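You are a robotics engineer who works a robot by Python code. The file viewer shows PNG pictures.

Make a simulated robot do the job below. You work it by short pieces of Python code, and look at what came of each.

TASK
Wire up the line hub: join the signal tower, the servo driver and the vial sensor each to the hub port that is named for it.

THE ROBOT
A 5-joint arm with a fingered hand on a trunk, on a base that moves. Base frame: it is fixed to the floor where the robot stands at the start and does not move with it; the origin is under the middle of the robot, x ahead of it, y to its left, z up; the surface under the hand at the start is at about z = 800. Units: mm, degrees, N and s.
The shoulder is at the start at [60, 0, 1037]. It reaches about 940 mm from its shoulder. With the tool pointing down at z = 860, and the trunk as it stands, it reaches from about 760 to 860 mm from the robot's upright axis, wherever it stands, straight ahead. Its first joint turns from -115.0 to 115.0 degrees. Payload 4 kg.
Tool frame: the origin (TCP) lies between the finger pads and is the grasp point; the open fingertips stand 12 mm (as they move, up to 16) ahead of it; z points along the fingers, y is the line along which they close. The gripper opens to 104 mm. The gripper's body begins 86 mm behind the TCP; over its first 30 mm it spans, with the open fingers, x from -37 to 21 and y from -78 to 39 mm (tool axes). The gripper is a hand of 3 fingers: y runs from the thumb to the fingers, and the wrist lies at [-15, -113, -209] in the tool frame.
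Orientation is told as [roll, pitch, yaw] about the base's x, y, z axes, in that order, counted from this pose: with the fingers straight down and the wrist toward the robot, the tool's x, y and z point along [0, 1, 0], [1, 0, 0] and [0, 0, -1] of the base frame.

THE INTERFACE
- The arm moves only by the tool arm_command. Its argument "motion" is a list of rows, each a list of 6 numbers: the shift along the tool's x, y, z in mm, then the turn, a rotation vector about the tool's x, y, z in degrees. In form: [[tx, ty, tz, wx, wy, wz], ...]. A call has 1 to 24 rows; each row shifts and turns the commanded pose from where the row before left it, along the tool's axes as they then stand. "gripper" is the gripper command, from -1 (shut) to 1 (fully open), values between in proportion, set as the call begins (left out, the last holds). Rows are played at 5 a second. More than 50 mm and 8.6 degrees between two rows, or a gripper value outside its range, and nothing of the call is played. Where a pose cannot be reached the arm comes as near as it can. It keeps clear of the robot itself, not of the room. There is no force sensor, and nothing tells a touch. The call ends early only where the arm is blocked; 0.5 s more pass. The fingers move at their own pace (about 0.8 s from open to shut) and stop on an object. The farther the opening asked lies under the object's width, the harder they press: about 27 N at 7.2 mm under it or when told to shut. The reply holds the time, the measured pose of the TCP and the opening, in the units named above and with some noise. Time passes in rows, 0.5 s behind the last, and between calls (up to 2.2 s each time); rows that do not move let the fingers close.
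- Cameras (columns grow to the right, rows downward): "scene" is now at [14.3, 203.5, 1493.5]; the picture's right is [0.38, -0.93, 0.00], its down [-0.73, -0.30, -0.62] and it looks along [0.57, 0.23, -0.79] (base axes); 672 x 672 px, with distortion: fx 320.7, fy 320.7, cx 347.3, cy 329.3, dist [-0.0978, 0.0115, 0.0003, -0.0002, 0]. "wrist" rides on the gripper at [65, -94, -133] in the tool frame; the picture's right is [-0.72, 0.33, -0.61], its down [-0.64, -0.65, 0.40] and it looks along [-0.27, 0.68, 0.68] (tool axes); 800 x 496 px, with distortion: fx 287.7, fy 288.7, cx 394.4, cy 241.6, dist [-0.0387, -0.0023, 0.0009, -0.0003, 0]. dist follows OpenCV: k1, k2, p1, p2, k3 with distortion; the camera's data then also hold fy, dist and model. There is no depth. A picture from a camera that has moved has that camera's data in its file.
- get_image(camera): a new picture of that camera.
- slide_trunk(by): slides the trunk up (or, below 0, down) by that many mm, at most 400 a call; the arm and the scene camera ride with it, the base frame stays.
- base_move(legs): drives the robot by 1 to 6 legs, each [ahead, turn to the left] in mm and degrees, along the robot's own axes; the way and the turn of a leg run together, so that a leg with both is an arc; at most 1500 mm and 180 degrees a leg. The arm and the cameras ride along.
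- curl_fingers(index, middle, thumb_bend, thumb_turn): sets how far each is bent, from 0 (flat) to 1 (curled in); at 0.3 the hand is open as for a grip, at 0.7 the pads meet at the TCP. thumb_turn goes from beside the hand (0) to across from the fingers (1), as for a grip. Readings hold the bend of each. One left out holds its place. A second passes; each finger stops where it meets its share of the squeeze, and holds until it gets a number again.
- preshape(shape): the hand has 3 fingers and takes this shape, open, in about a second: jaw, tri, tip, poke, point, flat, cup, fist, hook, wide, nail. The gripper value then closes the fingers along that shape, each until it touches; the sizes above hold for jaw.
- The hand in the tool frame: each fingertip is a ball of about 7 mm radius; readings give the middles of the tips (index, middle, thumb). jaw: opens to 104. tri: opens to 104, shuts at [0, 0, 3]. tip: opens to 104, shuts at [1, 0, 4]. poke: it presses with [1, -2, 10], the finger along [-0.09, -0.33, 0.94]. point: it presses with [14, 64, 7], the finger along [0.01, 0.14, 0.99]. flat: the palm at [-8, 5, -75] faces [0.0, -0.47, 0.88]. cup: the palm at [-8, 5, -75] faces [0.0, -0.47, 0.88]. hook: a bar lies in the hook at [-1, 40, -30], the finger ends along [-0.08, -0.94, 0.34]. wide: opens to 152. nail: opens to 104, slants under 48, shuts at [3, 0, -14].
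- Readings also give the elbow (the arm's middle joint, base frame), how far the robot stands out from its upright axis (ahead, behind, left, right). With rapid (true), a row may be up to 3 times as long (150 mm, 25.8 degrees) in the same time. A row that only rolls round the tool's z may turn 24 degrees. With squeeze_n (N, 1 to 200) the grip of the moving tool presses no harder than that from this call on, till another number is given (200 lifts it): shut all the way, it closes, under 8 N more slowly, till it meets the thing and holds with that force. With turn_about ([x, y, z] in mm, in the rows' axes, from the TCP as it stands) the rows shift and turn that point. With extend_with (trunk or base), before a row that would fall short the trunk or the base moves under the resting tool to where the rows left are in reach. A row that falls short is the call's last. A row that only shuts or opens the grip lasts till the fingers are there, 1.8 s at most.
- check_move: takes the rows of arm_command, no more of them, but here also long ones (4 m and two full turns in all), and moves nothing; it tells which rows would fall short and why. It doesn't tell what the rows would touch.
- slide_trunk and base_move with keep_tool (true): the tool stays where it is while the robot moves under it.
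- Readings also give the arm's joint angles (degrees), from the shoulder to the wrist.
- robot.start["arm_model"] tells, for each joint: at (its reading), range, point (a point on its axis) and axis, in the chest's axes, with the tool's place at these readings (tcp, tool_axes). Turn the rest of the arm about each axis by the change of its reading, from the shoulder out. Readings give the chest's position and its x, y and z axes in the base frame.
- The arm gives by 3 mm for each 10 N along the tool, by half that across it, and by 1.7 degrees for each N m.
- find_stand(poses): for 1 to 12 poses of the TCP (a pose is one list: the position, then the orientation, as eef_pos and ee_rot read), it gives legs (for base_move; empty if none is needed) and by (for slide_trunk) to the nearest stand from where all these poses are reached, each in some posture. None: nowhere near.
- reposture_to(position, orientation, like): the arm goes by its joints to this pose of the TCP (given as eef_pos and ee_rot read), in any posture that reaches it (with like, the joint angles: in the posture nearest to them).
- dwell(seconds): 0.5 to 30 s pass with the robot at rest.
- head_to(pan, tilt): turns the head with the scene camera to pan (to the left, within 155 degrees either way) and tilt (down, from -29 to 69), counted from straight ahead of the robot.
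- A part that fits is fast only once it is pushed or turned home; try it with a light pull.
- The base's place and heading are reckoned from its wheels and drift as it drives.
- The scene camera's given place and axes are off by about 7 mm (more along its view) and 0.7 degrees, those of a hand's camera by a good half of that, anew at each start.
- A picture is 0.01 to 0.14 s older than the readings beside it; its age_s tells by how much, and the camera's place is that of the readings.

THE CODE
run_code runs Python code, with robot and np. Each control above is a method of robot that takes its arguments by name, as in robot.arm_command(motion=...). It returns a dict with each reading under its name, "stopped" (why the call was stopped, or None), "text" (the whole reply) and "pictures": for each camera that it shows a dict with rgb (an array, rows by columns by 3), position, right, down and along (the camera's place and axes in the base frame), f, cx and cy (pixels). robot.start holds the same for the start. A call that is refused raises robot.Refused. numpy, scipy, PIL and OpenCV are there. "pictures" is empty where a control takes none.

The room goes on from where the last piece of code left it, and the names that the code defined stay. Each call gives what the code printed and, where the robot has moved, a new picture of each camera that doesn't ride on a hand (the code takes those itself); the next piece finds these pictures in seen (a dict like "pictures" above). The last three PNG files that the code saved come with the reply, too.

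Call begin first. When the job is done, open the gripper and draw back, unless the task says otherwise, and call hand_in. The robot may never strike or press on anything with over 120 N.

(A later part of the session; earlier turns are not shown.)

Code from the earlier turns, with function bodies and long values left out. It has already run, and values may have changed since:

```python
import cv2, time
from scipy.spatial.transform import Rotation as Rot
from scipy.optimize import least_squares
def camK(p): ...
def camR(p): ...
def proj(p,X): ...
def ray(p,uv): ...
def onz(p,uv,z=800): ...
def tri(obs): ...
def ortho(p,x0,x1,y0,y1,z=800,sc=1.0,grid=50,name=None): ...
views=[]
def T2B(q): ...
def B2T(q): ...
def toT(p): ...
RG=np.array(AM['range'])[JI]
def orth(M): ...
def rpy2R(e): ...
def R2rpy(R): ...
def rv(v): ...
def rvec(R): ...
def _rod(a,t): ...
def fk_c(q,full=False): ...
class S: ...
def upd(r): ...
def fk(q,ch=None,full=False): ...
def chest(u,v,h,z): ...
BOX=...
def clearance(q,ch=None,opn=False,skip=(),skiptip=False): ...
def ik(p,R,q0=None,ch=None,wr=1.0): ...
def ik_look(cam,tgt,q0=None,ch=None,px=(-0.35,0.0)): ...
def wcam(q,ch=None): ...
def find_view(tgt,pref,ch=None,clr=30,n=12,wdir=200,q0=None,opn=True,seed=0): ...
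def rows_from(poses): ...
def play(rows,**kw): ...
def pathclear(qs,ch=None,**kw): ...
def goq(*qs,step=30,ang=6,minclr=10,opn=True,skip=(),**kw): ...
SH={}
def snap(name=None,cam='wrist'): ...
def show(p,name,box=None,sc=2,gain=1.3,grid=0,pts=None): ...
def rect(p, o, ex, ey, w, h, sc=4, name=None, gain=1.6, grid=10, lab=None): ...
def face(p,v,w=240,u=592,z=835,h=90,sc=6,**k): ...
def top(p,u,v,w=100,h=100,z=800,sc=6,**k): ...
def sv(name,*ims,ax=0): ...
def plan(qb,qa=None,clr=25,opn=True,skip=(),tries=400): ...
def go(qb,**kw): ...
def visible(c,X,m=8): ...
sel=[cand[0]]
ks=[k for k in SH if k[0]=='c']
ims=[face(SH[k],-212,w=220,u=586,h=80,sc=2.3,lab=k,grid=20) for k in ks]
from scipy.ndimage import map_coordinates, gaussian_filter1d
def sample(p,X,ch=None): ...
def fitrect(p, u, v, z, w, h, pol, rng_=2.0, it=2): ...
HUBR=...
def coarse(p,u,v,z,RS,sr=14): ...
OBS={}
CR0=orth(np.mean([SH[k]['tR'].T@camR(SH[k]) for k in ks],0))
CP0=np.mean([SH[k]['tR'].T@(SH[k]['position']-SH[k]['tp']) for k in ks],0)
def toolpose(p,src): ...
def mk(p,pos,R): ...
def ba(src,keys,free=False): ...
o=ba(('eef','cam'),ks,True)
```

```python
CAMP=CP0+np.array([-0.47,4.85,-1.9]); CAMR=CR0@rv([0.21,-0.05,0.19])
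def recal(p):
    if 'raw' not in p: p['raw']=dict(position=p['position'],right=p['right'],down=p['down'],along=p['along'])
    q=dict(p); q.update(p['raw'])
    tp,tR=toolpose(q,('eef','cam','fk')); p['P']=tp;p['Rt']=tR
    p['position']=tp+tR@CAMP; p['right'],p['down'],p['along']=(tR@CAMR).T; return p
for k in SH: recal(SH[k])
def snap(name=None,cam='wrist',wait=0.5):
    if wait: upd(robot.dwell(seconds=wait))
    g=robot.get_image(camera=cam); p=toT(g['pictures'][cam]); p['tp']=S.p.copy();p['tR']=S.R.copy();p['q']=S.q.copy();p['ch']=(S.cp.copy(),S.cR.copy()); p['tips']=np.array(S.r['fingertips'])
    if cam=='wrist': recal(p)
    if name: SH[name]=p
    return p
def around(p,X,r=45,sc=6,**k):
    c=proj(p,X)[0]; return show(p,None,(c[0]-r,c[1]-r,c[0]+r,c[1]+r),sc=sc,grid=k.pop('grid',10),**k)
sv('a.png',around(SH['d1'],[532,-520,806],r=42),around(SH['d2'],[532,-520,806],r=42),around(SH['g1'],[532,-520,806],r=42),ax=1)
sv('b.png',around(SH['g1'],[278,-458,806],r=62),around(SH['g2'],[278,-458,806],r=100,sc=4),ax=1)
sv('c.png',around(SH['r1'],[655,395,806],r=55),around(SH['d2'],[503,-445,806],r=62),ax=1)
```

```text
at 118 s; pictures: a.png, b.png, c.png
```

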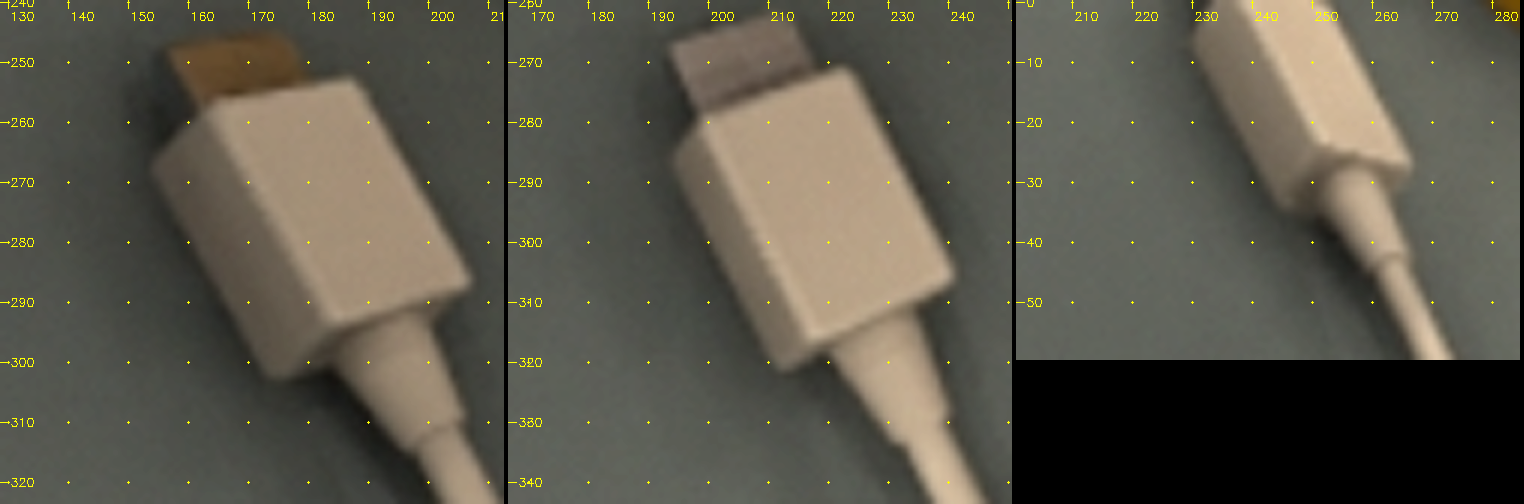

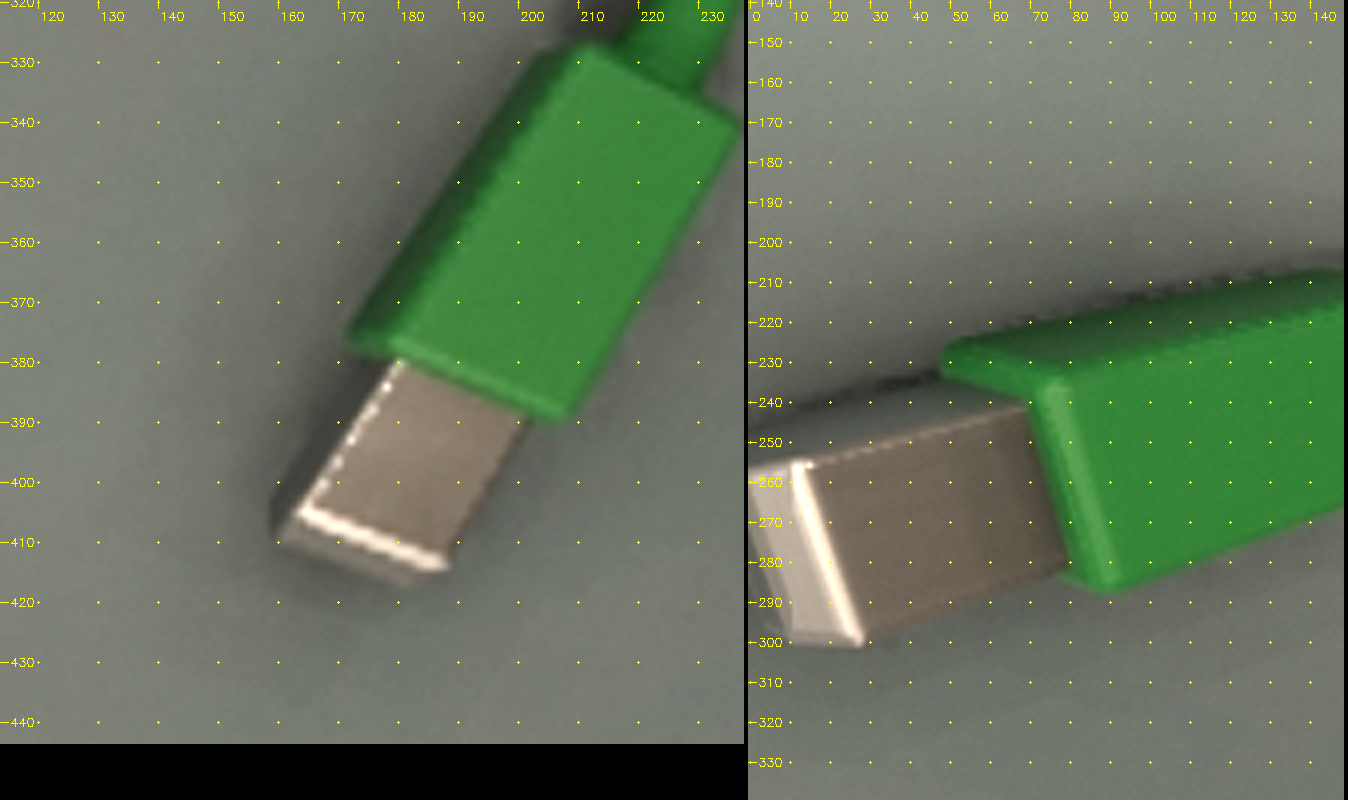

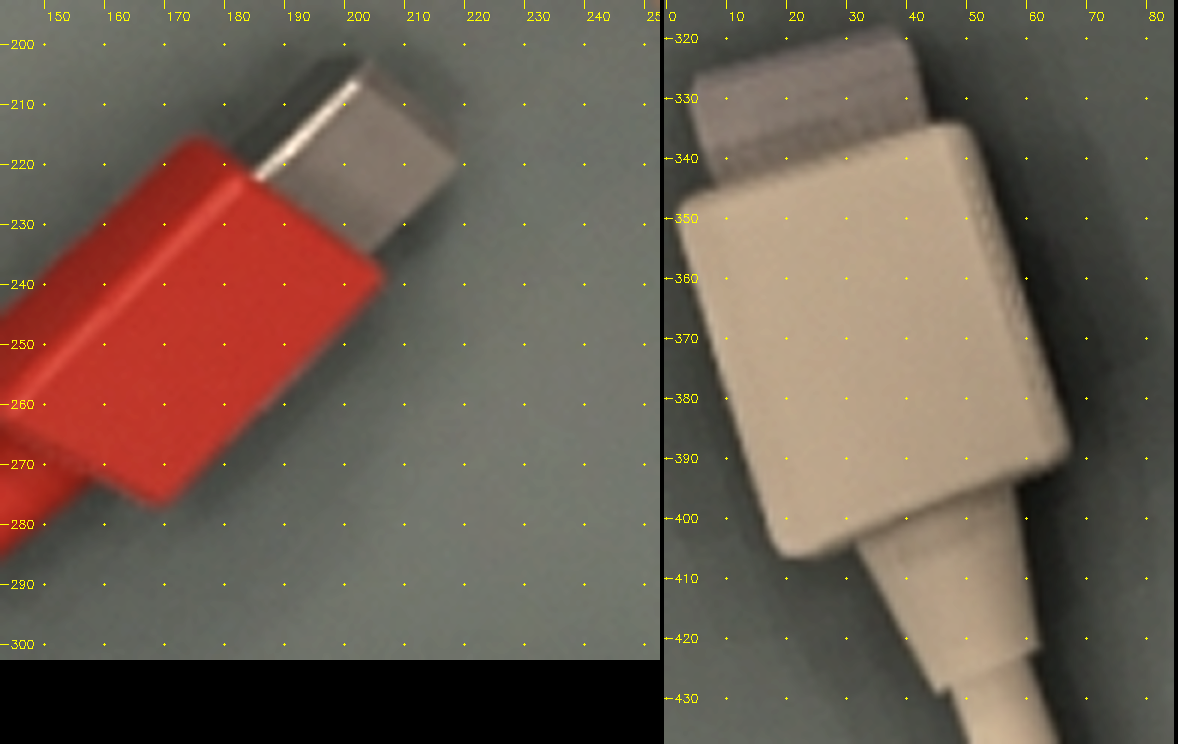

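```python
DIM={'rj':np.array([24,15.5,12.5,10,11.8,8.0]),'usb':np.array([27,16,8,12,12,4.5])}
def plugR(a): return Rot.from_euler('ZYX',a,degrees=True).as_matrix()   # yaw, pitch(down +), roll
def boxes(d): return [(np.zeros(3),np.array(d[:3])/2,0.8),(np.array([d[0]/2+d[3]/2,0,0]),np.array(d[3:6])/2,0.4)]
def edgedefs(d):
    E=[]
    for b in (0,1):
        for ax in range(3):
            for s1 in(-1,1):
                for s2 in(-1,1):
                    if b==1 and ax!=0 and s1==-1: continue
                    hl=boxes(d)[b][1][ax]; n=max(2,int(2*hl/1.2))
                    for t in np.linspace(-1+1.3/hl,1-1.3/hl,n): E.append((b,ax,s1,s2,t))
    return np.array(E)
def edgepts(E,d,cam):
    B=boxes(d); b=E[:,0].astype(int); ax=E[:,1].astype(int); n=len(E); ar=np.arange(n)
    o=np.array([[1,2],[0,2],[0,1]])[ax]; c=np.array([x[0] for x in B])[b]; h=np.array([x[1] for x in B])[b]; r=np.array([x[2] for x in B])[b]
    T=np.eye(3)[ax]; N1=np.eye(3)[o[:,0]]*E[:,2:3]; N2=np.eye(3)[o[:,1]]*E[:,3:4]
    P=c+T*h*E[:,4:5]+N1*(h-r[:,None])+N2*(h-r[:,None])
    w=cam-P; w/=np.linalg.norm(w,axis=1)[:,None]; f1=(w*N1).sum(1); f2=(w*N2).sum(1)
    sil=(f1>0)!=(f2>0); Ns=np.cross(T,w); Ns/=np.linalg.norm(Ns,axis=1)[:,None]+1e-9; Ns*=np.sign((Ns*(N1+N2)).sum(1))[:,None]
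    N=np.where(sil[:,None],Ns,(N1+N2)/2**.5)
    return P+N*r[:,None],T,(f1>0)|(f2>0),sil,np.minimum(np.abs(f1),np.abs(f2))
def occl(P,cam,d):
    oc=np.zeros(len(P),bool); w=cam-P; w/=np.linalg.norm(w,axis=1)[:,None]
    for c,h,r in boxes(d)+[(np.array([-d[0]/2-6,0,0]),np.array([6,4.6,4.6]),0)]:
        hh=h-r*0.6
        t1=(c-hh-P)/w; t2=(c+hh-P)/w; tn=np.minimum(t1,t2).max(1); tf=np.maximum(t1,t2).min(1)
        oc|=(tf>np.maximum(tn,0.3))
    return oc
def campt(p,pos,R): return R.T@(p['position']-pos)
def findedges(p,pos,R,d,sr=3,mask=None,thr=3.0):
    E=edgedefs(d); cam=campt(p,pos,R); P,T,vis,sil,gl=edgepts(E,d,cam); vis&=~occl(P,cam,d)
    uv=proj(p,pos+P@R.T); uv2=proj(p,pos+(P+T*.5)@R.T); t=uv2-uv; tl=np.linalg.norm(t,axis=1); t/=tl[:,None]+1e-9; nn=np.c_[-t[:,1],t[:,0]]
    H,W=p['rgb'].shape[:2]
    vis&=(uv[:,0]>5)&(uv[:,0]<W-5)&(uv[:,1]>5)&(uv[:,1]<H-5)&(tl>0.15)&(sil|(gl>0.25))
    if mask is not None:
        ii=np.clip(uv,0,[W-1,H-1]).round().astype(int); vis&=mask[ii[:,1],ii[:,0]]==0
    E=E[vis];uv=uv[vis];nn=nn[vis];t=t[vis];sil=sil[vis]
    if '_f' not in p: p['_f']=np.sqrt(p['rgb'].astype(float)+8)*20
    s_=np.arange(-sr-1,sr+1.01,0.2); Q=uv[:,None,None]+s_[None,:,None,None]*nn[:,None,None]+np.array([-1,0,1])[None,None,:,None]*t[:,None,None]
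    g=np.stack([map_coordinates(p['_f'][...,c],[Q[...,1],Q[...,0]],order=1,mode='nearest').mean(2) for c in range(3)],-1)
    dg=np.linalg.norm(gaussian_filter1d(g,2,axis=1,order=1,mode='nearest'),axis=2)*5
    sc_=dg*np.exp(-0.5*(s_/(sr*0.8))**2); i=5+np.argmax(sc_[:,5:-5],axis=1); ar=np.arange(len(i))
    for _ in range(3):
        i=np.clip(i+(dg[ar,i+1]>dg[ar,i]).astype(int)-(dg[ar,i-1]>dg[ar,i]).astype(int),2,len(s_)-3)
    ok=(dg[ar,i]>thr)&(np.abs(s_[i])<sr-0.1)
    w=np.clip(dg[ar,i]/15,0.2,1)*np.where(sil,1,0.5)
    return E[ok],(uv+s_[i][:,None]*nn)[ok],nn[ok],w[ok]
def fitplug(ps,x0,kind,sig=(20,20,20,20,1,1),fitdim=False,masks=None,srs=(5,3,2,1.5,1.5),verb=True,prior=None):
    x=np.r_[x0,DIM[kind]].astype(float); xi=x.copy()
    if prior is not None: xi[:6]=prior
    sg=np.r_[sig,np.full(6,2.0 if fitdim else 1e-3)]
    for sr in srs:
        ob=[findedges(p,x[:3],plugR(x[3:6]),x[6:],sr,None if masks is None else masks[j]) for j,p in enumerate(ps)]
        def f(y):
            R=plugR(y[3:6]); out=[]
            for p,(E,m,nn,w) in zip(ps,ob):
                if len(E)==0: continue
                P=edgepts(E,y[6:],campt(p,y[:3],R))[0]; e=((proj(p,y[:3]+P@R.T)-m)*nn).sum(1)/0.4
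                out.append(w*np.sign(e)*np.sqrt(np.log1p((e/(sr/1.5))**2))*(sr/1.5))
            return np.concatenate(out+[(y-xi)/sg])
        o=least_squares(f,x,x_scale=np.minimum(sg,1)); x=o.x
    sd=np.sqrt(np.diag(np.linalg.inv(o.jac.T@o.jac)))
    if verb: print('plug',x[:6],'sd',sd[:6],('dim',x[6:]) if fitdim else '','n',[len(e[0]) for e in ob],'rms',round(np.sqrt(np.mean(o.fun**2)),2))
    return x[:6],x[6:],ob
def overlay(p,x,d,r=50,sc=6,ob=None,gain=1.5,extra=None,ctr=None):
    R=plugR(x[3:6]); c=proj(p,x[:3]+R@[4,0,0])[0] if ctr is None else ctr; x0=max(int(c[0]-r),0);y0=max(int(c[1]-r),0)
    im=show(p,None,(x0,y0,x0+2*r,y0+2*r),sc=sc,grid=10,gain=gain)
    E=edgedefs(d); cam=campt(p,x[:3],R); P,T,vis,sil,gl=edgepts(E,d,cam); vis&=~occl(P,cam,d)
    F=lambda a:(int(round((a[0]-x0+.5)*sc-.5)),int(round((a[1]-y0+.5)*sc-.5)))
    for a in proj(p,x[:3]+P[vis]@R.T): cv2.circle(im,F(a),1,(0,255,255),-1)
    if extra is not None:
        for a in proj(p,extra): cv2.circle(im,F(a),1,(255,0,255),-1)
    return im
print([tri([(SH['d1'],a),(SH['d2'],b)]) for a,b in [((163.5,256),(199,278.5)),((187.5,252.5),(223,270.5)),((207.5,287),(241,306)),((184,294),(217.5,316)),((153.5,268),(194,286)),((174,303),(212,321.5)),((156,247.5),(193,267))]])
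print(onz(SH['g1'],[(211.5,327.5),(237.5,340.5),(208,390),(179,377),(163.5,405),(188.5,414)],809.5))
print(onz(SH['r1'],[(183,222),(207,238),(169,277),(143,260)],814))
```

```text
[(array([ 545.284, -513.085,  812.438]), [array([-0.3, -0.2]), array([0.3, 0.2])]), (array([ 550.426, -526.644,  812.734]), [array([-0.5, -0.3]), array([0.5, 0.3])]), (array([ 526.77 , -536.165,  813.848]), [array([-0.6, -0.3]), array([0.5, 0.3])]), (array([ 522.003, -522.949,  812.039]), [array([-0.6, -0.3]), array([0.5, 0.3])]), (array([ 544.058, -513.409,  800.016]), [array([-0.4, -0.3]), array([0.4, 0.2])]), (array([ 520.724, -522.466,  802.309]), [array([-0.3, -0.2]), array([0.3, 0.1])]), (array([ 553.868, -511.342,  807.523]), [array([-0.8, -0.6]), array([0.8, 0.5])])]
[[ 299.266 -474.486  809.5  ]
 [ 289.789 -486.188  809.5  ]
 [ 270.628 -469.365  809.5  ]
 [ 280.399 -458.314  809.5  ]
 [ 270.852 -451.346  809.5  ]
 [ 263.436 -460.192  809.5  ]]
[[634.624 394.456 814.   ]
 [647.764 400.041 814.   ]
 [656.877 376.425 814.   ]
 [642.789 372.256 814.   ]]
at 118 s; pictures: none, as the robot has not moved
```

```python
DIM['rj']=np.array([25,15,12.5,11,11.8,8.0]); DIM['usb']=np.array([25,15.5,8,12,12,4.5])
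xw2,dw,_=fitplug([SH['d1'],SH['d2']],[536,-524.7,806.5,22,0,0],'rj',fitdim=True,sig=(20,20,20,20,.3,.3))
xg2,dg,_=fitplug([SH['g1'],SH['g2']],[285,-472,805,140,0,0],'usb',fitdim=True,sig=(20,20,20,20,.3,.3))
xr1,dr,_=fitplug([SH['r1']],[645.5,385.7,807.3,112,0,0],'rj',fitdim=True,sig=(20,20,.1,20,.3,.3))
sv('a.png',np.hstack([overlay(SH['d1'],xw2,dw,r=42),overlay(SH['d2'],xw2,dw,r=42),overlay(SH['r1'],xr1,dr,r=50,sc=5.04)]),np.hstack([overlay(SH['g1'],xg2,dg,r=60),overlay(SH['g2'],xg2,dg,r=90,sc=4)]))
```

```text
plug [ 535.447 -524.28   807.992   23.125    0.354   -0.252] sd [0.076 0.064 0.14  0.233 0.279 0.26 ] ('dim', array([25.203, 16.011, 11.773,  9.176, 12.279,  4.348])) n [123, 123] rms 0.62
plug [ 285.093 -471.759  806.059  139.       0.134    0.024] sd [0.028 0.098 0.198 0.143 0.273 0.288] ('dim', array([25.019, 17.307,  8.462, 11.976, 10.297,  3.608])) n [103, 98] rms 0.73
plug [646.261 385.614 807.3   110.686   0.001  -0.054] sd [0.06  0.038 0.1   0.202 0.279 0.293] ('dim', array([25.368, 15.79 , 11.941, 11.366, 12.155,  6.948])) n [147] rms 0.52
at 118 s; pictures: a.png
```

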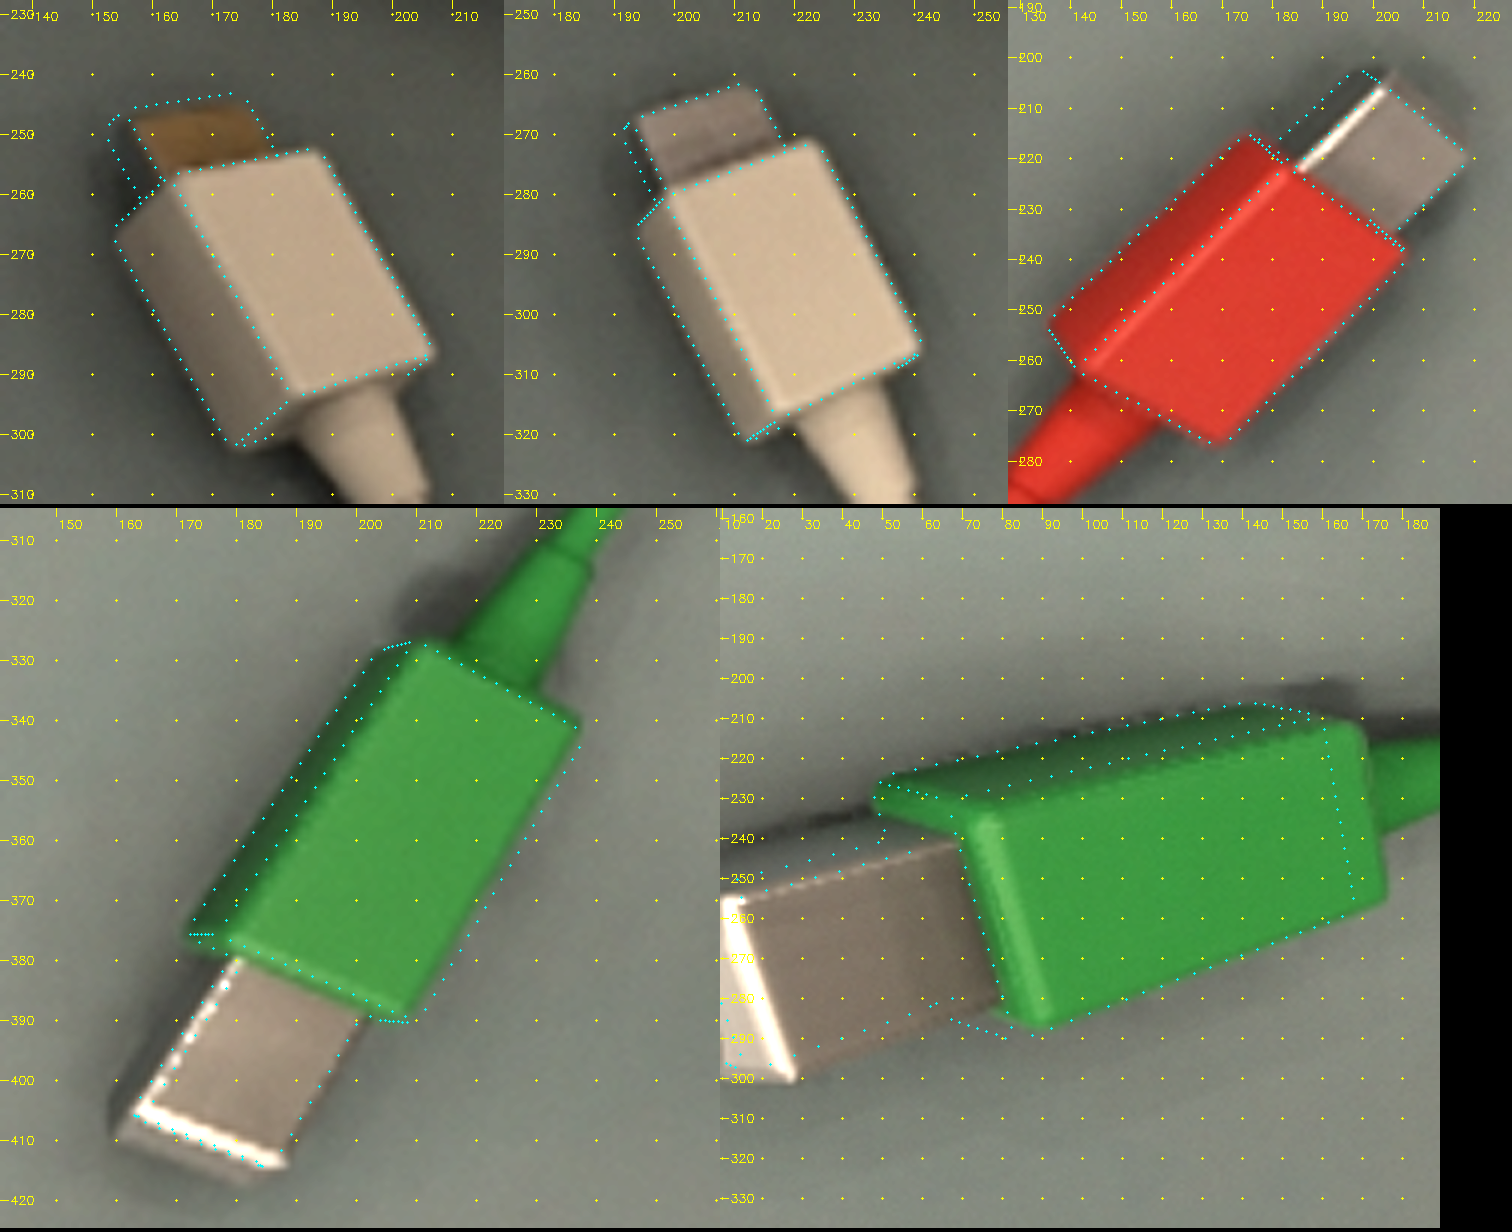

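```python
go([-30,12,125,-20,30],opn=False)
goq([20,10,115,0,0],[60,30,75,60,0],[62,55,70,108,0],opn=False)
snap('b1')
goq([62,55,70,108,-90],opn=False,ang=8); snap('b2')
for k in('b1','b2'): print(SH[k]['position'],SH[k]['along'])
sv('a.png',show(SH['b1'],None,sc=1.5,grid=50),show(SH['b2'],None,sc=1.5,grid=50))
```

```text
q [-29.9  11.7 125.5 -20.1  29.9] err [ 0.1 -0.3  0.5 -0.1 -0.1] p [ 576.173 -240.201  999.1  ] clr (np.float64(25.8), 'hub', 4)
q [ 61.6  55.2  69.8 108.3   0.2] err [-0.4  0.2 -0.2  0.3  0.2] p [-115.276 -421.081  914.2  ] clr (np.float64(113.7), 'servo', 0)
q [ 61.9  54.9  70.2 107.7 -89.9] err [-0.1 -0.1  0.2 -0.3  0.1] p [-168.818 -409.109  898.   ] clr (np.float64(231.7), 'table', 'upper')
[-111.729 -570.507 1003.386] [ 0.038  0.73  -0.682]
[-196.293 -495.021 1046.084] [ 0.376  0.488 -0.788]
at 134 s; pictures: scene, a.png
```

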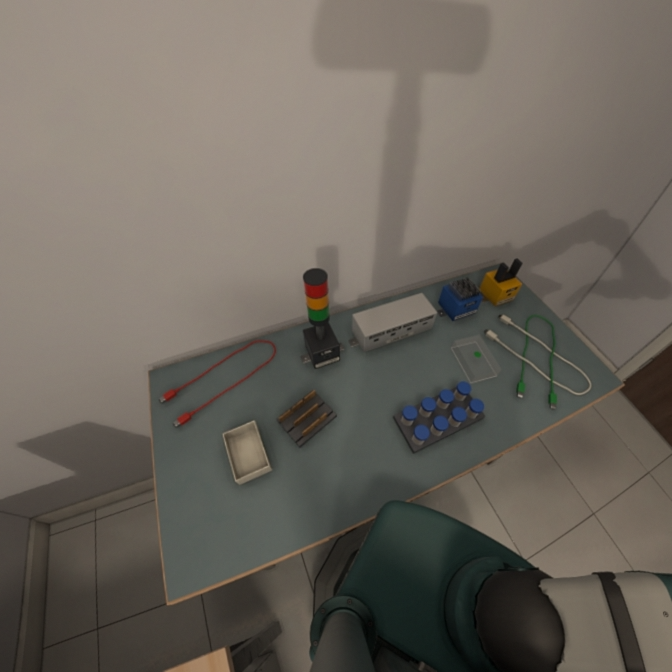

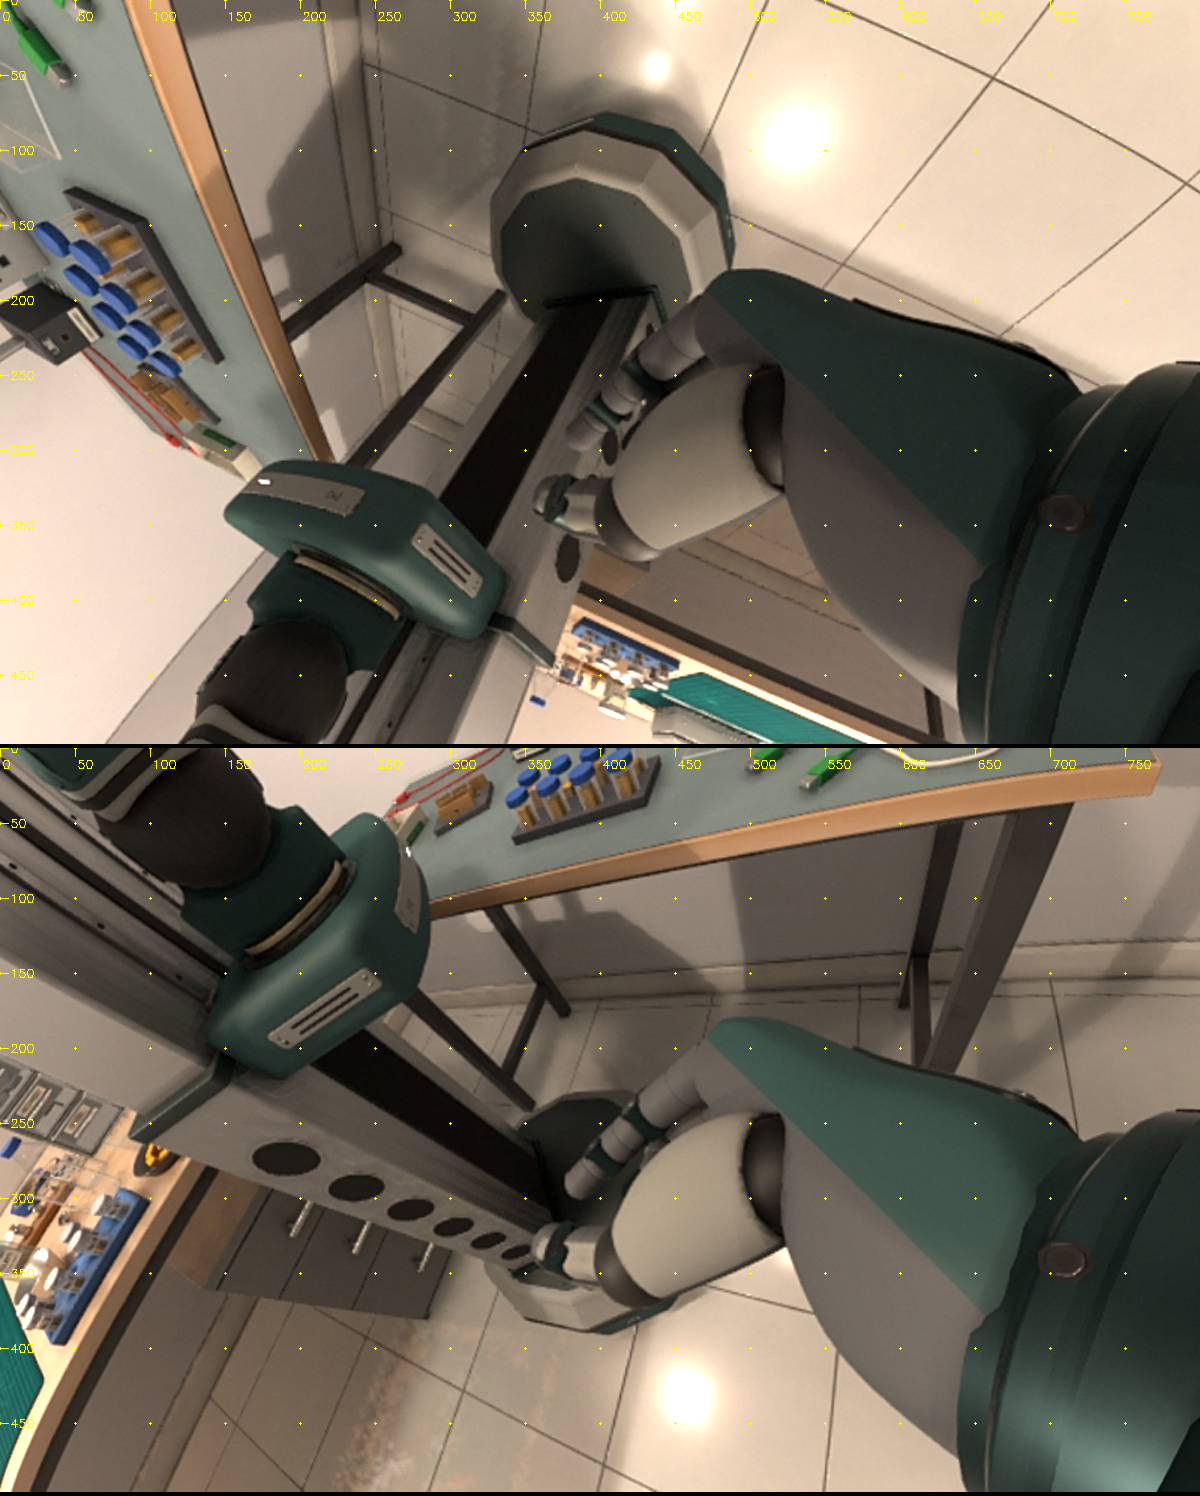

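```python
vT=[toT(v) for v in views]
for a,b in [((572,432),(245,362)),((661,505),(328,341))]:
    X,e=tri([(vT[0],a),(vT[1],b)]); print('col top',T2B(X),e)
for z in (1250,1300,1350): print(z,T2B(onz(vT[1],[(245,362),(328,341),(422,588),(302,637)],z)).round().tolist())
def b2(x,y): return (x/1.5,(y-748)/1.5)
def b1(x,y): return (x/1.5,y/1.5)
for n,a,b in [('logo',b1(333,497),b2(410,912)),('led',b1(263,482),b2(408,852)),('vent a',b1(424,533),b2(372,978)),('vent b',b1(474,589),b2(278,1040)),('hole',b1(567,558),b2(286,1158)),('plate rear',b1(556,662),b2(135,1137)),('plate front',b1(497,620),b2(222,1068)),('leg rear left',b1(398,247),b2(565,1012)),('leg front left',b1(500,293),b2(528,1107))]:
    X,e=tri([(SH['b1'],a),(SH['b2'],b)]); print(n,'B',T2B(X),'T',X,e)
print('right legs',onz(SH['b2'],[b2(903,1005)],0),onz(vT[0],[(296,413)],0), onz(vT[0],[(455,336)],0))
def wire(lo,hi,frameB=True):
    P=[]
    for ax in range(3):
        for a in (0,1):
            for b in (0,1):
                o=[i for i in range(3) if i!=ax]; X=np.zeros((25,3)); X[:,ax]=np.linspace(lo[ax],hi[ax],25); X[:,o[0]]=(lo,hi)[a][o[0]]; X[:,o[1]]=(lo,hi)[b][o[1]]; P.append(X)
    P=np.vstack(P); return B2T(P) if frameB else P
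W_=np.vstack([wire([-90,-135,830],[170,200,930]),wire([-215,-140,250],[-95,140,1350])])
def dots(p,X,sc=1.5,box=None,gain=1.3):
    im=show(p,None,box,sc=sc,gain=gain); x0,y0=(box[:2] if box else (0,0))
    for a in proj(p,X): cv2.circle(im,(int((a[0]-x0+.5)*sc),int((a[1]-y0+.5)*sc)),2,(255,0,255),-1)
    return im
sv('a.png',dots(SH['b1'],W_),dots(SH['b2'],W_))
```

```text
col top [ -50.625 -117.14  1214.103] [array([ 1.6, -2.6]), array([1.1, 2.5])]
col top [-142.356 -115.293 1213.774] [array([ 1.3, -2.2]), array([0.9, 1.8])]
1250 [[-55.0, -93.0, 1250.0], [-135.0, -91.0, 1250.0], [-130.0, 116.0, 1250.0], [-53.0, 114.0, 1250.0]]
1300 [[-62.0, -55.0, 1300.0], [-126.0, -53.0, 1300.0], [-122.0, 112.0, 1300.0], [-60.0, 110.0, 1300.0]]
1350 [[-68.0, -16.0, 1350.0], [-116.0, -15.0, 1350.0], [-113.0, 108.0, 1350.0], [-67.0, 107.0, 1350.0]]
logo B [150.429 -25.016 889.363] T [  71.377 -134.76   889.363] [array([ 2.9, -1.4]), array([-1. , -2.9])]
led B [155.751 105.771 891.349] T [178.573 -59.644 891.349] [array([ 0.7, -0.3]), array([-0.2, -0.7])]
vent a B [ 114.254 -117.774  894.04 ] T [ -24.308 -162.277  894.04 ] [array([-0.9,  0.6]), array([0.5, 1. ])]
vent b B [   4.502 -106.214  893.848] T [-81.703 -68.017 893.848] [array([ 0.8, -0.5]), array([-0.5, -1. ])]
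hole B [ -97.661 -134.459  802.295] T [-166.137   -3.939  802.295] [array([ 0.4, -0.2]), array([-0.2, -0.5])]
plate rear B [-147.133 -138.672  908.34 ] T [-199.5     32.833  908.34 ] [array([-1.3,  1. ]), array([1.3, 1.7])]
plate front B [ -57.834 -103.015  900.849] T [-116.979  -16.522  900.849] [array([ 0.7, -0.5]), array([-0.5, -0.9])]
leg rear left B [102.729 802.332 -15.549] T [700.133 405.097 -15.549] [array([-1. ,  0.5]), array([0.4, 0.9])]
leg front left B [-187.666  593.205 -132.439] T [ 357.711  509.071 -132.439] [array([ 0.3, -0.1]), array([-0.1, -0.3])]
right legs [[ 682.568 -642.092    0.   ]] [[ 322.744 -643.984    0.   ]] [[ -608.395 -1098.132     0.   ]]
at 134 s; pictures: a.png
```

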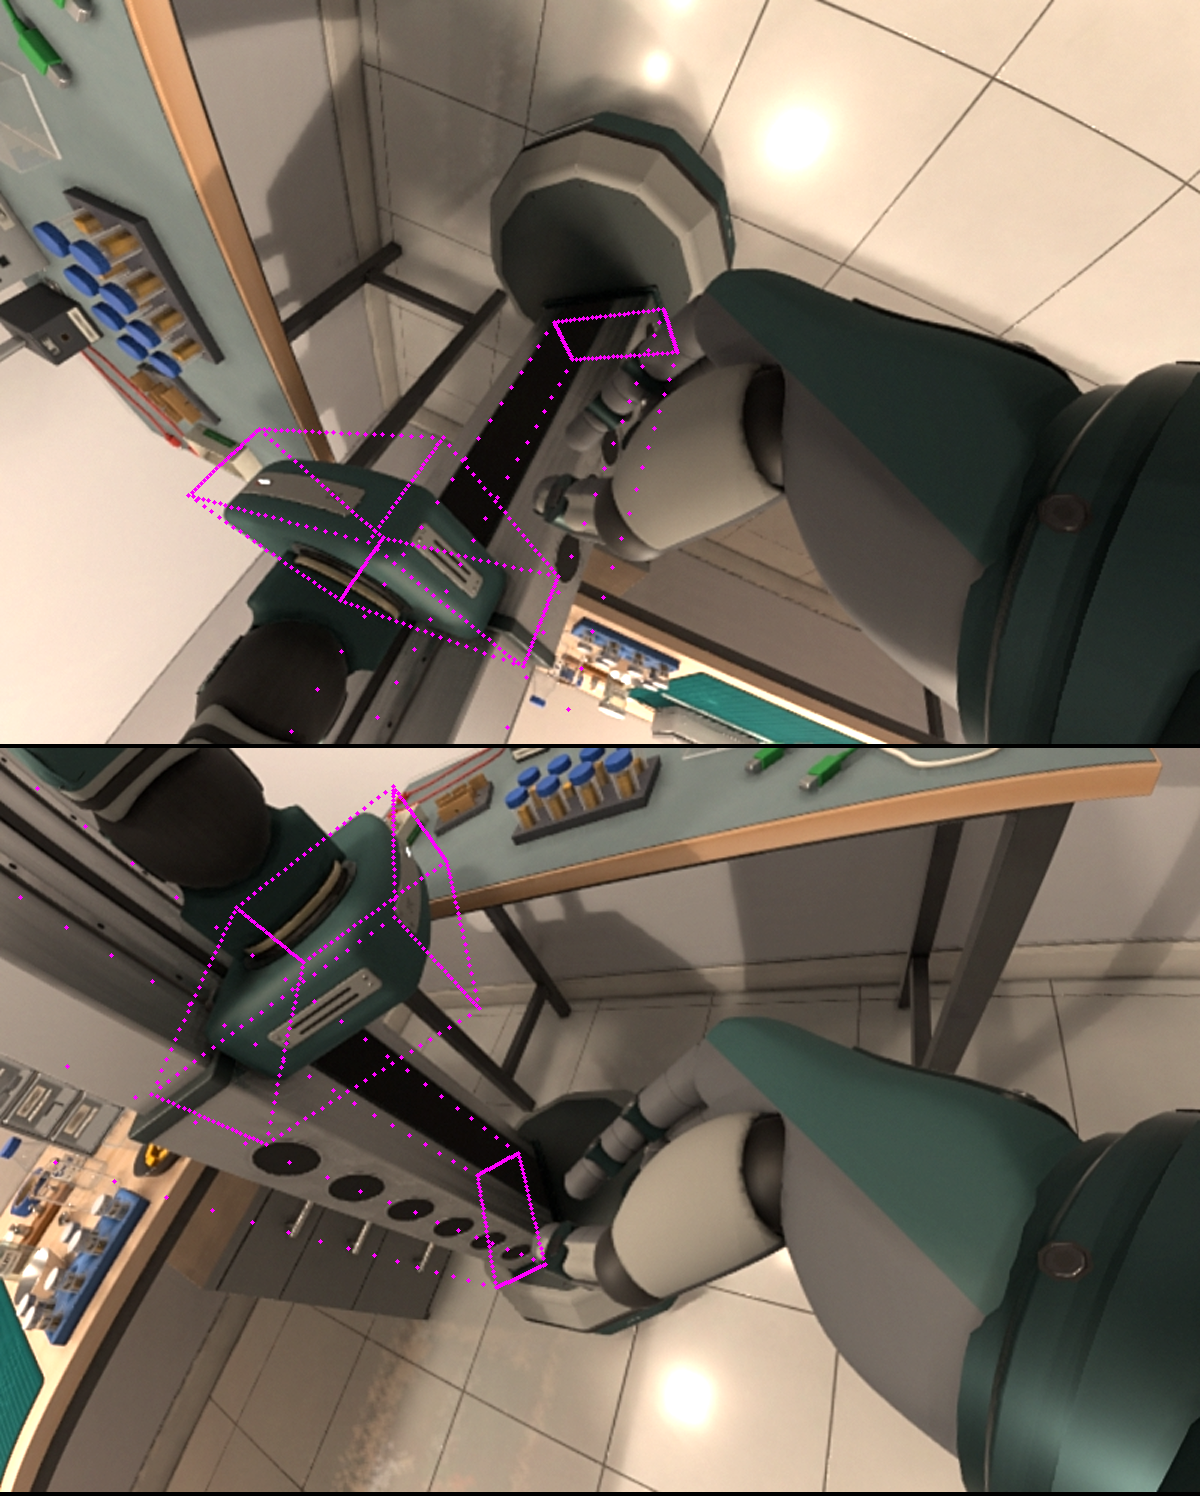

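```python
DIM['rj']=np.array([25.2,15.9,11.9,12,11.9,7.9]); DIM['usb']=np.array([26,16,8,12,12,4.5])
def gripR(th,cfg):
    # tool axes in plug frame
    t=np.radians(th); z=np.array([np.sin(t),0,-np.cos(t)]); y=np.array([0,-1.,0]) if cfg=='A' else np.array([0,1.,0])
    return np.c_[np.cross(y,z),y,z]
PIN={'tip':np.array([-0.5,-0.2,3.5]),'nail':np.array([3.3,-0.8,-14.6])}
def R2ypr(R): return Rot.from_matrix(R).as_euler('ZYX',degrees=True)
rowsI=[]
for sh in('tip','nail'):
  for cfg in 'AB':
    p=SH[sh+'-0.7']; row=[]
    for th in (20,35,50,65):
        Rp=p['Rt']@gripR(th,cfg).T; c=p['P']+p['Rt']@PIN[sh]+Rp@[4,0,-1.5]
        row.append(overlay(p,np.r_[c,R2ypr(Rp)],DIM['rj'],r=55,sc=3.4,gain=1.6,ctr=(390,305)))
    rowsI.append(np.hstack(row))
sv('a.png',*rowsI)
```

```text
at 134 s; pictures: a.png
```

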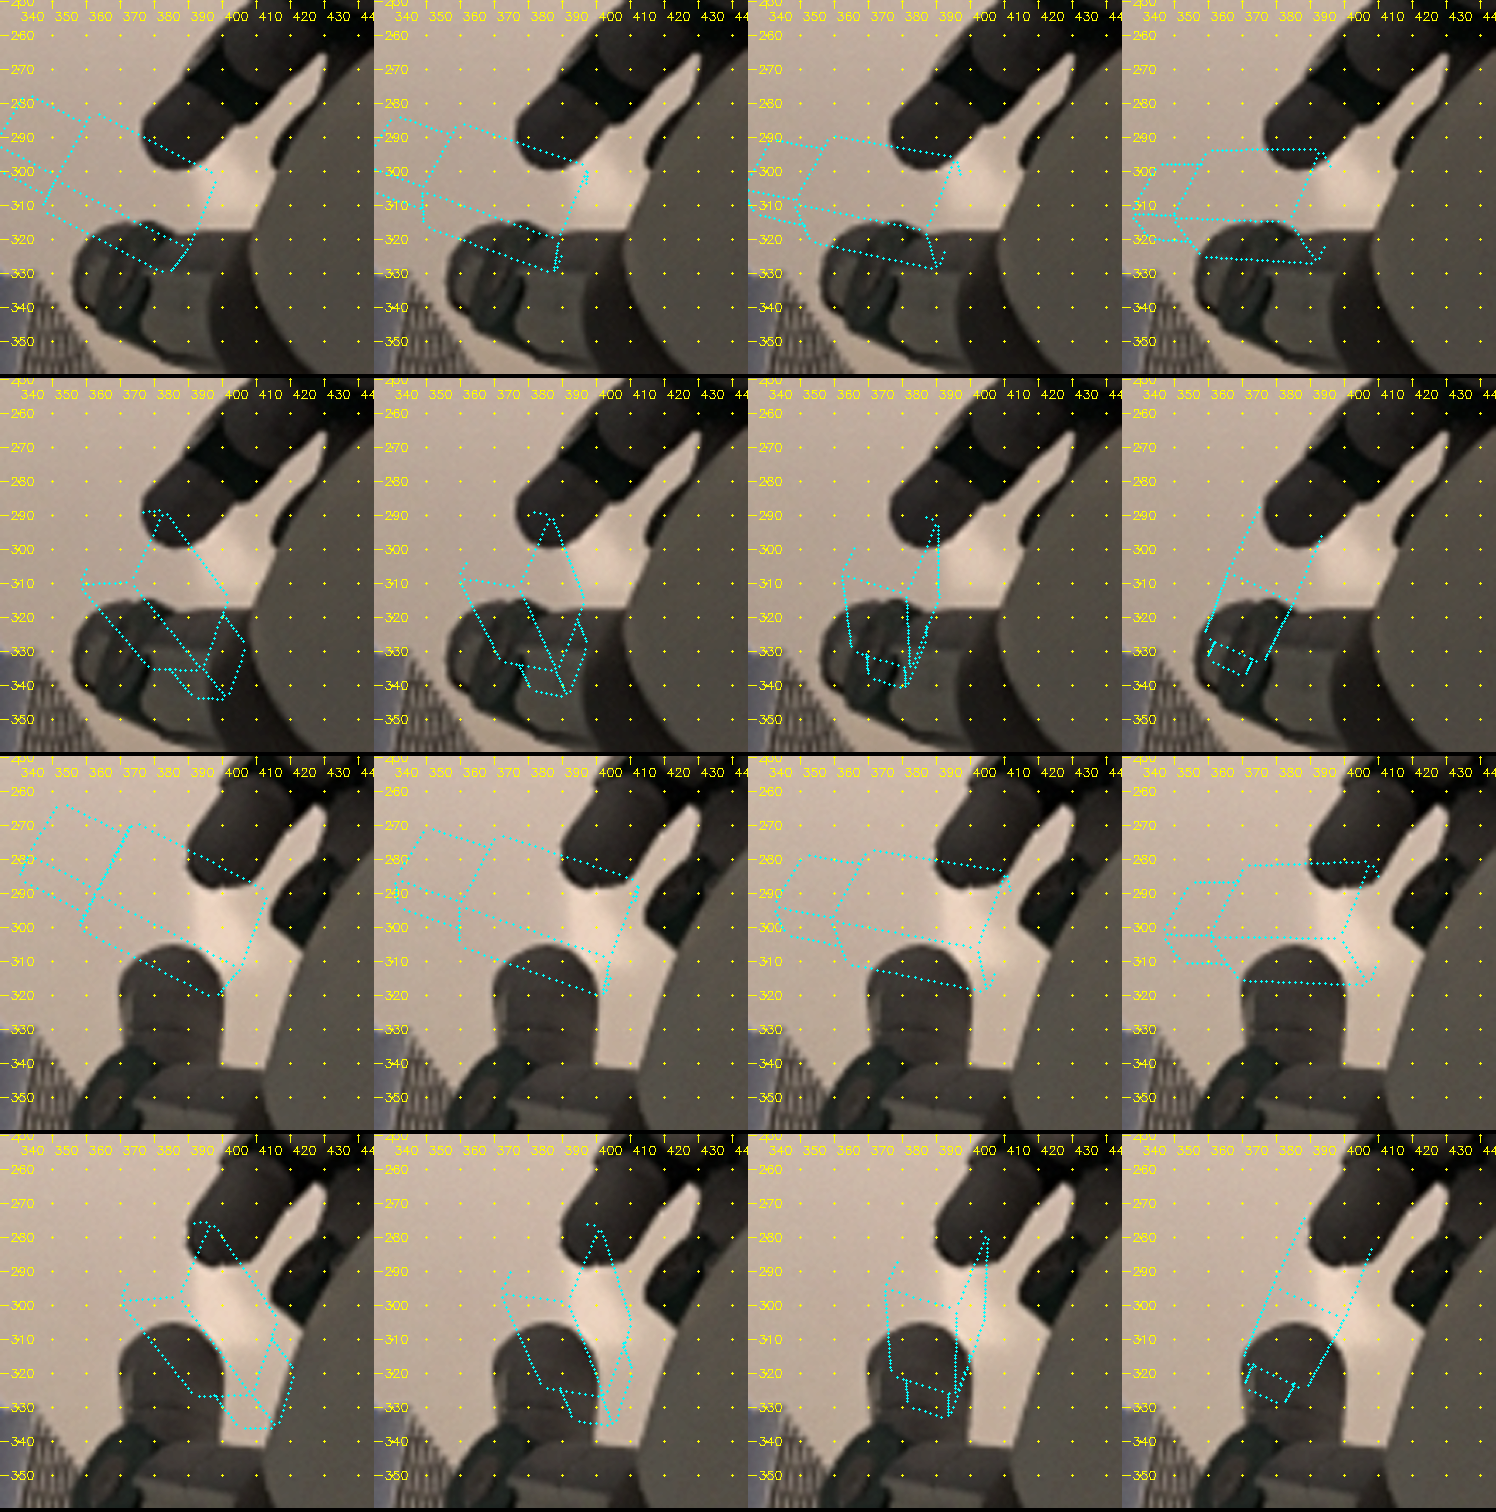

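```python
goq([60,30,75,60,-45],[30,5,100,0,0],opn=False,ang=8)
r=upd(robot.head_to(pan=-10,tilt=10)); ps=snap(cam='scene'); print(ps['position'],ps['along'])
tgt=ps['position']+ps['along']*210
res=[]
rng=np.random.default_rng(0)
for axis,sg in ((0,1),(0,-1),(2,1)):
    def f(q):
        p,R=fk(q); d=ps['position']-p; d/=np.linalg.norm(d); return np.r_[(p-tgt)*0.6,60*(R[:,axis]*sg-d)]
    best=[]
    for k in range(15):
        o=least_squares(f,rng.uniform(RG[:,0]*.8+1,RG[:,1]*.8),bounds=(RG[:,0]+2,RG[:,1]-2)); best.append((o.cost,o.x))
    best.sort(key=lambda t:t[0]); q=best[0][1]; p,R,J=fk(q,full=True); print(axis,sg,best[0][0],q,p,'wrist d',np.linalg.norm(J[3]-ps['position']),'cam d',np.linalg.norm(p+R@CAMP-ps['position']),np.linalg.norm(p-ps['position'])); res.append(q)
```

```text
q [30.4  5.3 99.4  0.6  0.4] err [ 0.4  0.3 -0.6  0.6  0.4] p [ 129.581 -679.778 1222.8  ] clr (np.float64(231.7), 'table', 'upper')
[ 147.419   62.817 1563.   ] [ 0.452 -0.875 -0.174]
0 1 550.17702371308 [ -24.383  -16.     120.829 -113.      71.387] [ 282.755 -136.487 1551.179] wrist d 380.32142677735084 cam d 269.429628827091 241.20112542423823
0 -1 283.6930881107939 [ -40.976  -16.     121.068 -113.    -143.033] [ 268.271 -129.564 1547.62 ] wrist d 348.05957551758695 cam d 350.6241300218572 227.71137767460033
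2 1 909.2183046505834 [ -31.59   -16.     124.912 -113.     143.339] [ 260.494 -124.167 1525.779] wrist d 379.9988822987707 cam d 316.43101765360257 221.66362689612782
at 143 s; pictures: scene
```

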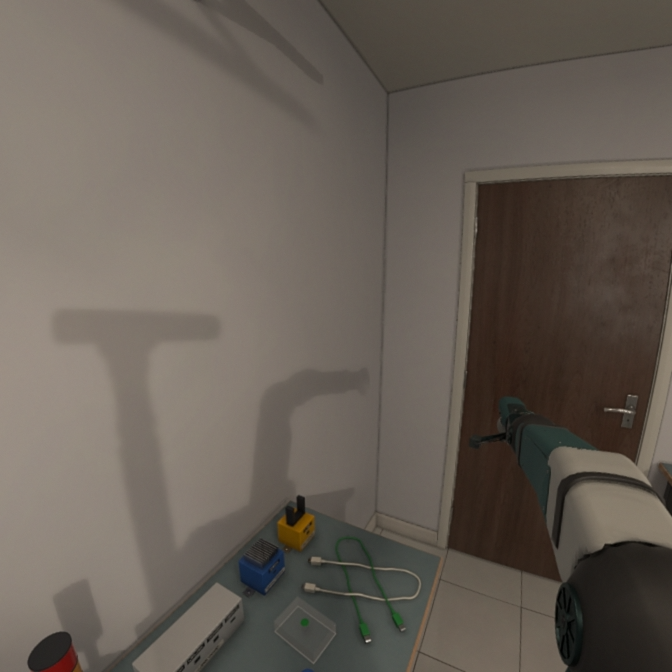

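```python
upd(robot.head_to(pan=-5,tilt=10))
goq([-10,-10,110,-80,-60],[-36,-14,120,-110,-143],opn=False,ang=8,step=45)
ims=[]
for roll in (-143,-50):
    goq([-36,-14,120,-110,roll],opn=False,ang=8); row=[]
    for sh,g in (('tip',-0.65),('nail',-0.45),('nail',-0.7)):
        if S.r['shape']!=sh: upd(robot.preshape(shape=sh))
        r=upd(robot.arm_command(motion=[[0]*6]*3,gripper=g)); p=snap(cam='scene')
        d=S.R.T@(p['position']-S.p); print(sh,g,r['finger_gap'],r['fingertips'],d)
        if roll==-143: row.append(rect(p,S.p+S.R@[0,0,-20],S.R[:,1],-S.R[:,2],110,100,sc=4.5,gain=2.5,grid=0))
        else: row.append(around(p,S.p,r=62,sc=4,gain=2.5,grid=0))
    ims.append(np.hstack(row))
sv('a.png',*ims)
```

```text
q [ -36.2  -14.5  120.7 -110.  -143. ] err [-0.2 -0.5  0.7  0.   0. ] p [ 283.454 -155.65  1546.7  ] clr (np.float64(231.7), 'table', 'upper')
q [ -35.9  -14.   120.  -109.9 -142.7] err [0.1 0.  0.  0.1 0.3] p [ 286.209 -157.447 1548.4  ] clr (np.float64(231.7), 'table', 'upper')
tip -0.65 18.5 [[-0.3, 17.0, 4.2], [-8.8, -4.2, -47.0], [-0.4, -16.7, 2.9]] [-255.561  -17.711   47.811]
nail -0.45 28.6 [[2.2, 21.4, -14.2], [-8.8, -4.2, -47.0], [1.7, -22.0, -15.0]] [-255.561  -17.711   47.811]
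nail -0.7 15.2 [[2.5, 14.9, -12.5], [-8.8, -4.2, -47.0], [2.3, -15.6, -15.1]] [-255.561  -17.711   47.811]
q [ -36.   -14.1  120.1 -110.1  -50.2] err [ 0.  -0.1  0.1 -0.1 -0.2] p [ 339.68  -156.139 1552.1  ] clr (np.float64(231.6), 'table', 'upper')
tip -0.65 16.5 [[-0.3, 15.5, 4.3], [-8.8, -4.2, -47.0], [-0.4, -16.9, 2.5]] [ -80.659  238.408 -143.687]
nail -0.45 29.1 [[1.8, 21.2, -14.6], [-8.8, -4.2, -47.0], [2.1, -22.0, -15.2]] [ -80.659  238.408 -143.687]
nail -0.7 15.1 [[3.9, 13.8, -13.6], [-9.2, -4.4, -48.4], [3.7, -15.4, -14.6]] [ -80.659  238.408 -143.687]
at 169 s; pictures: scene, a.png
```

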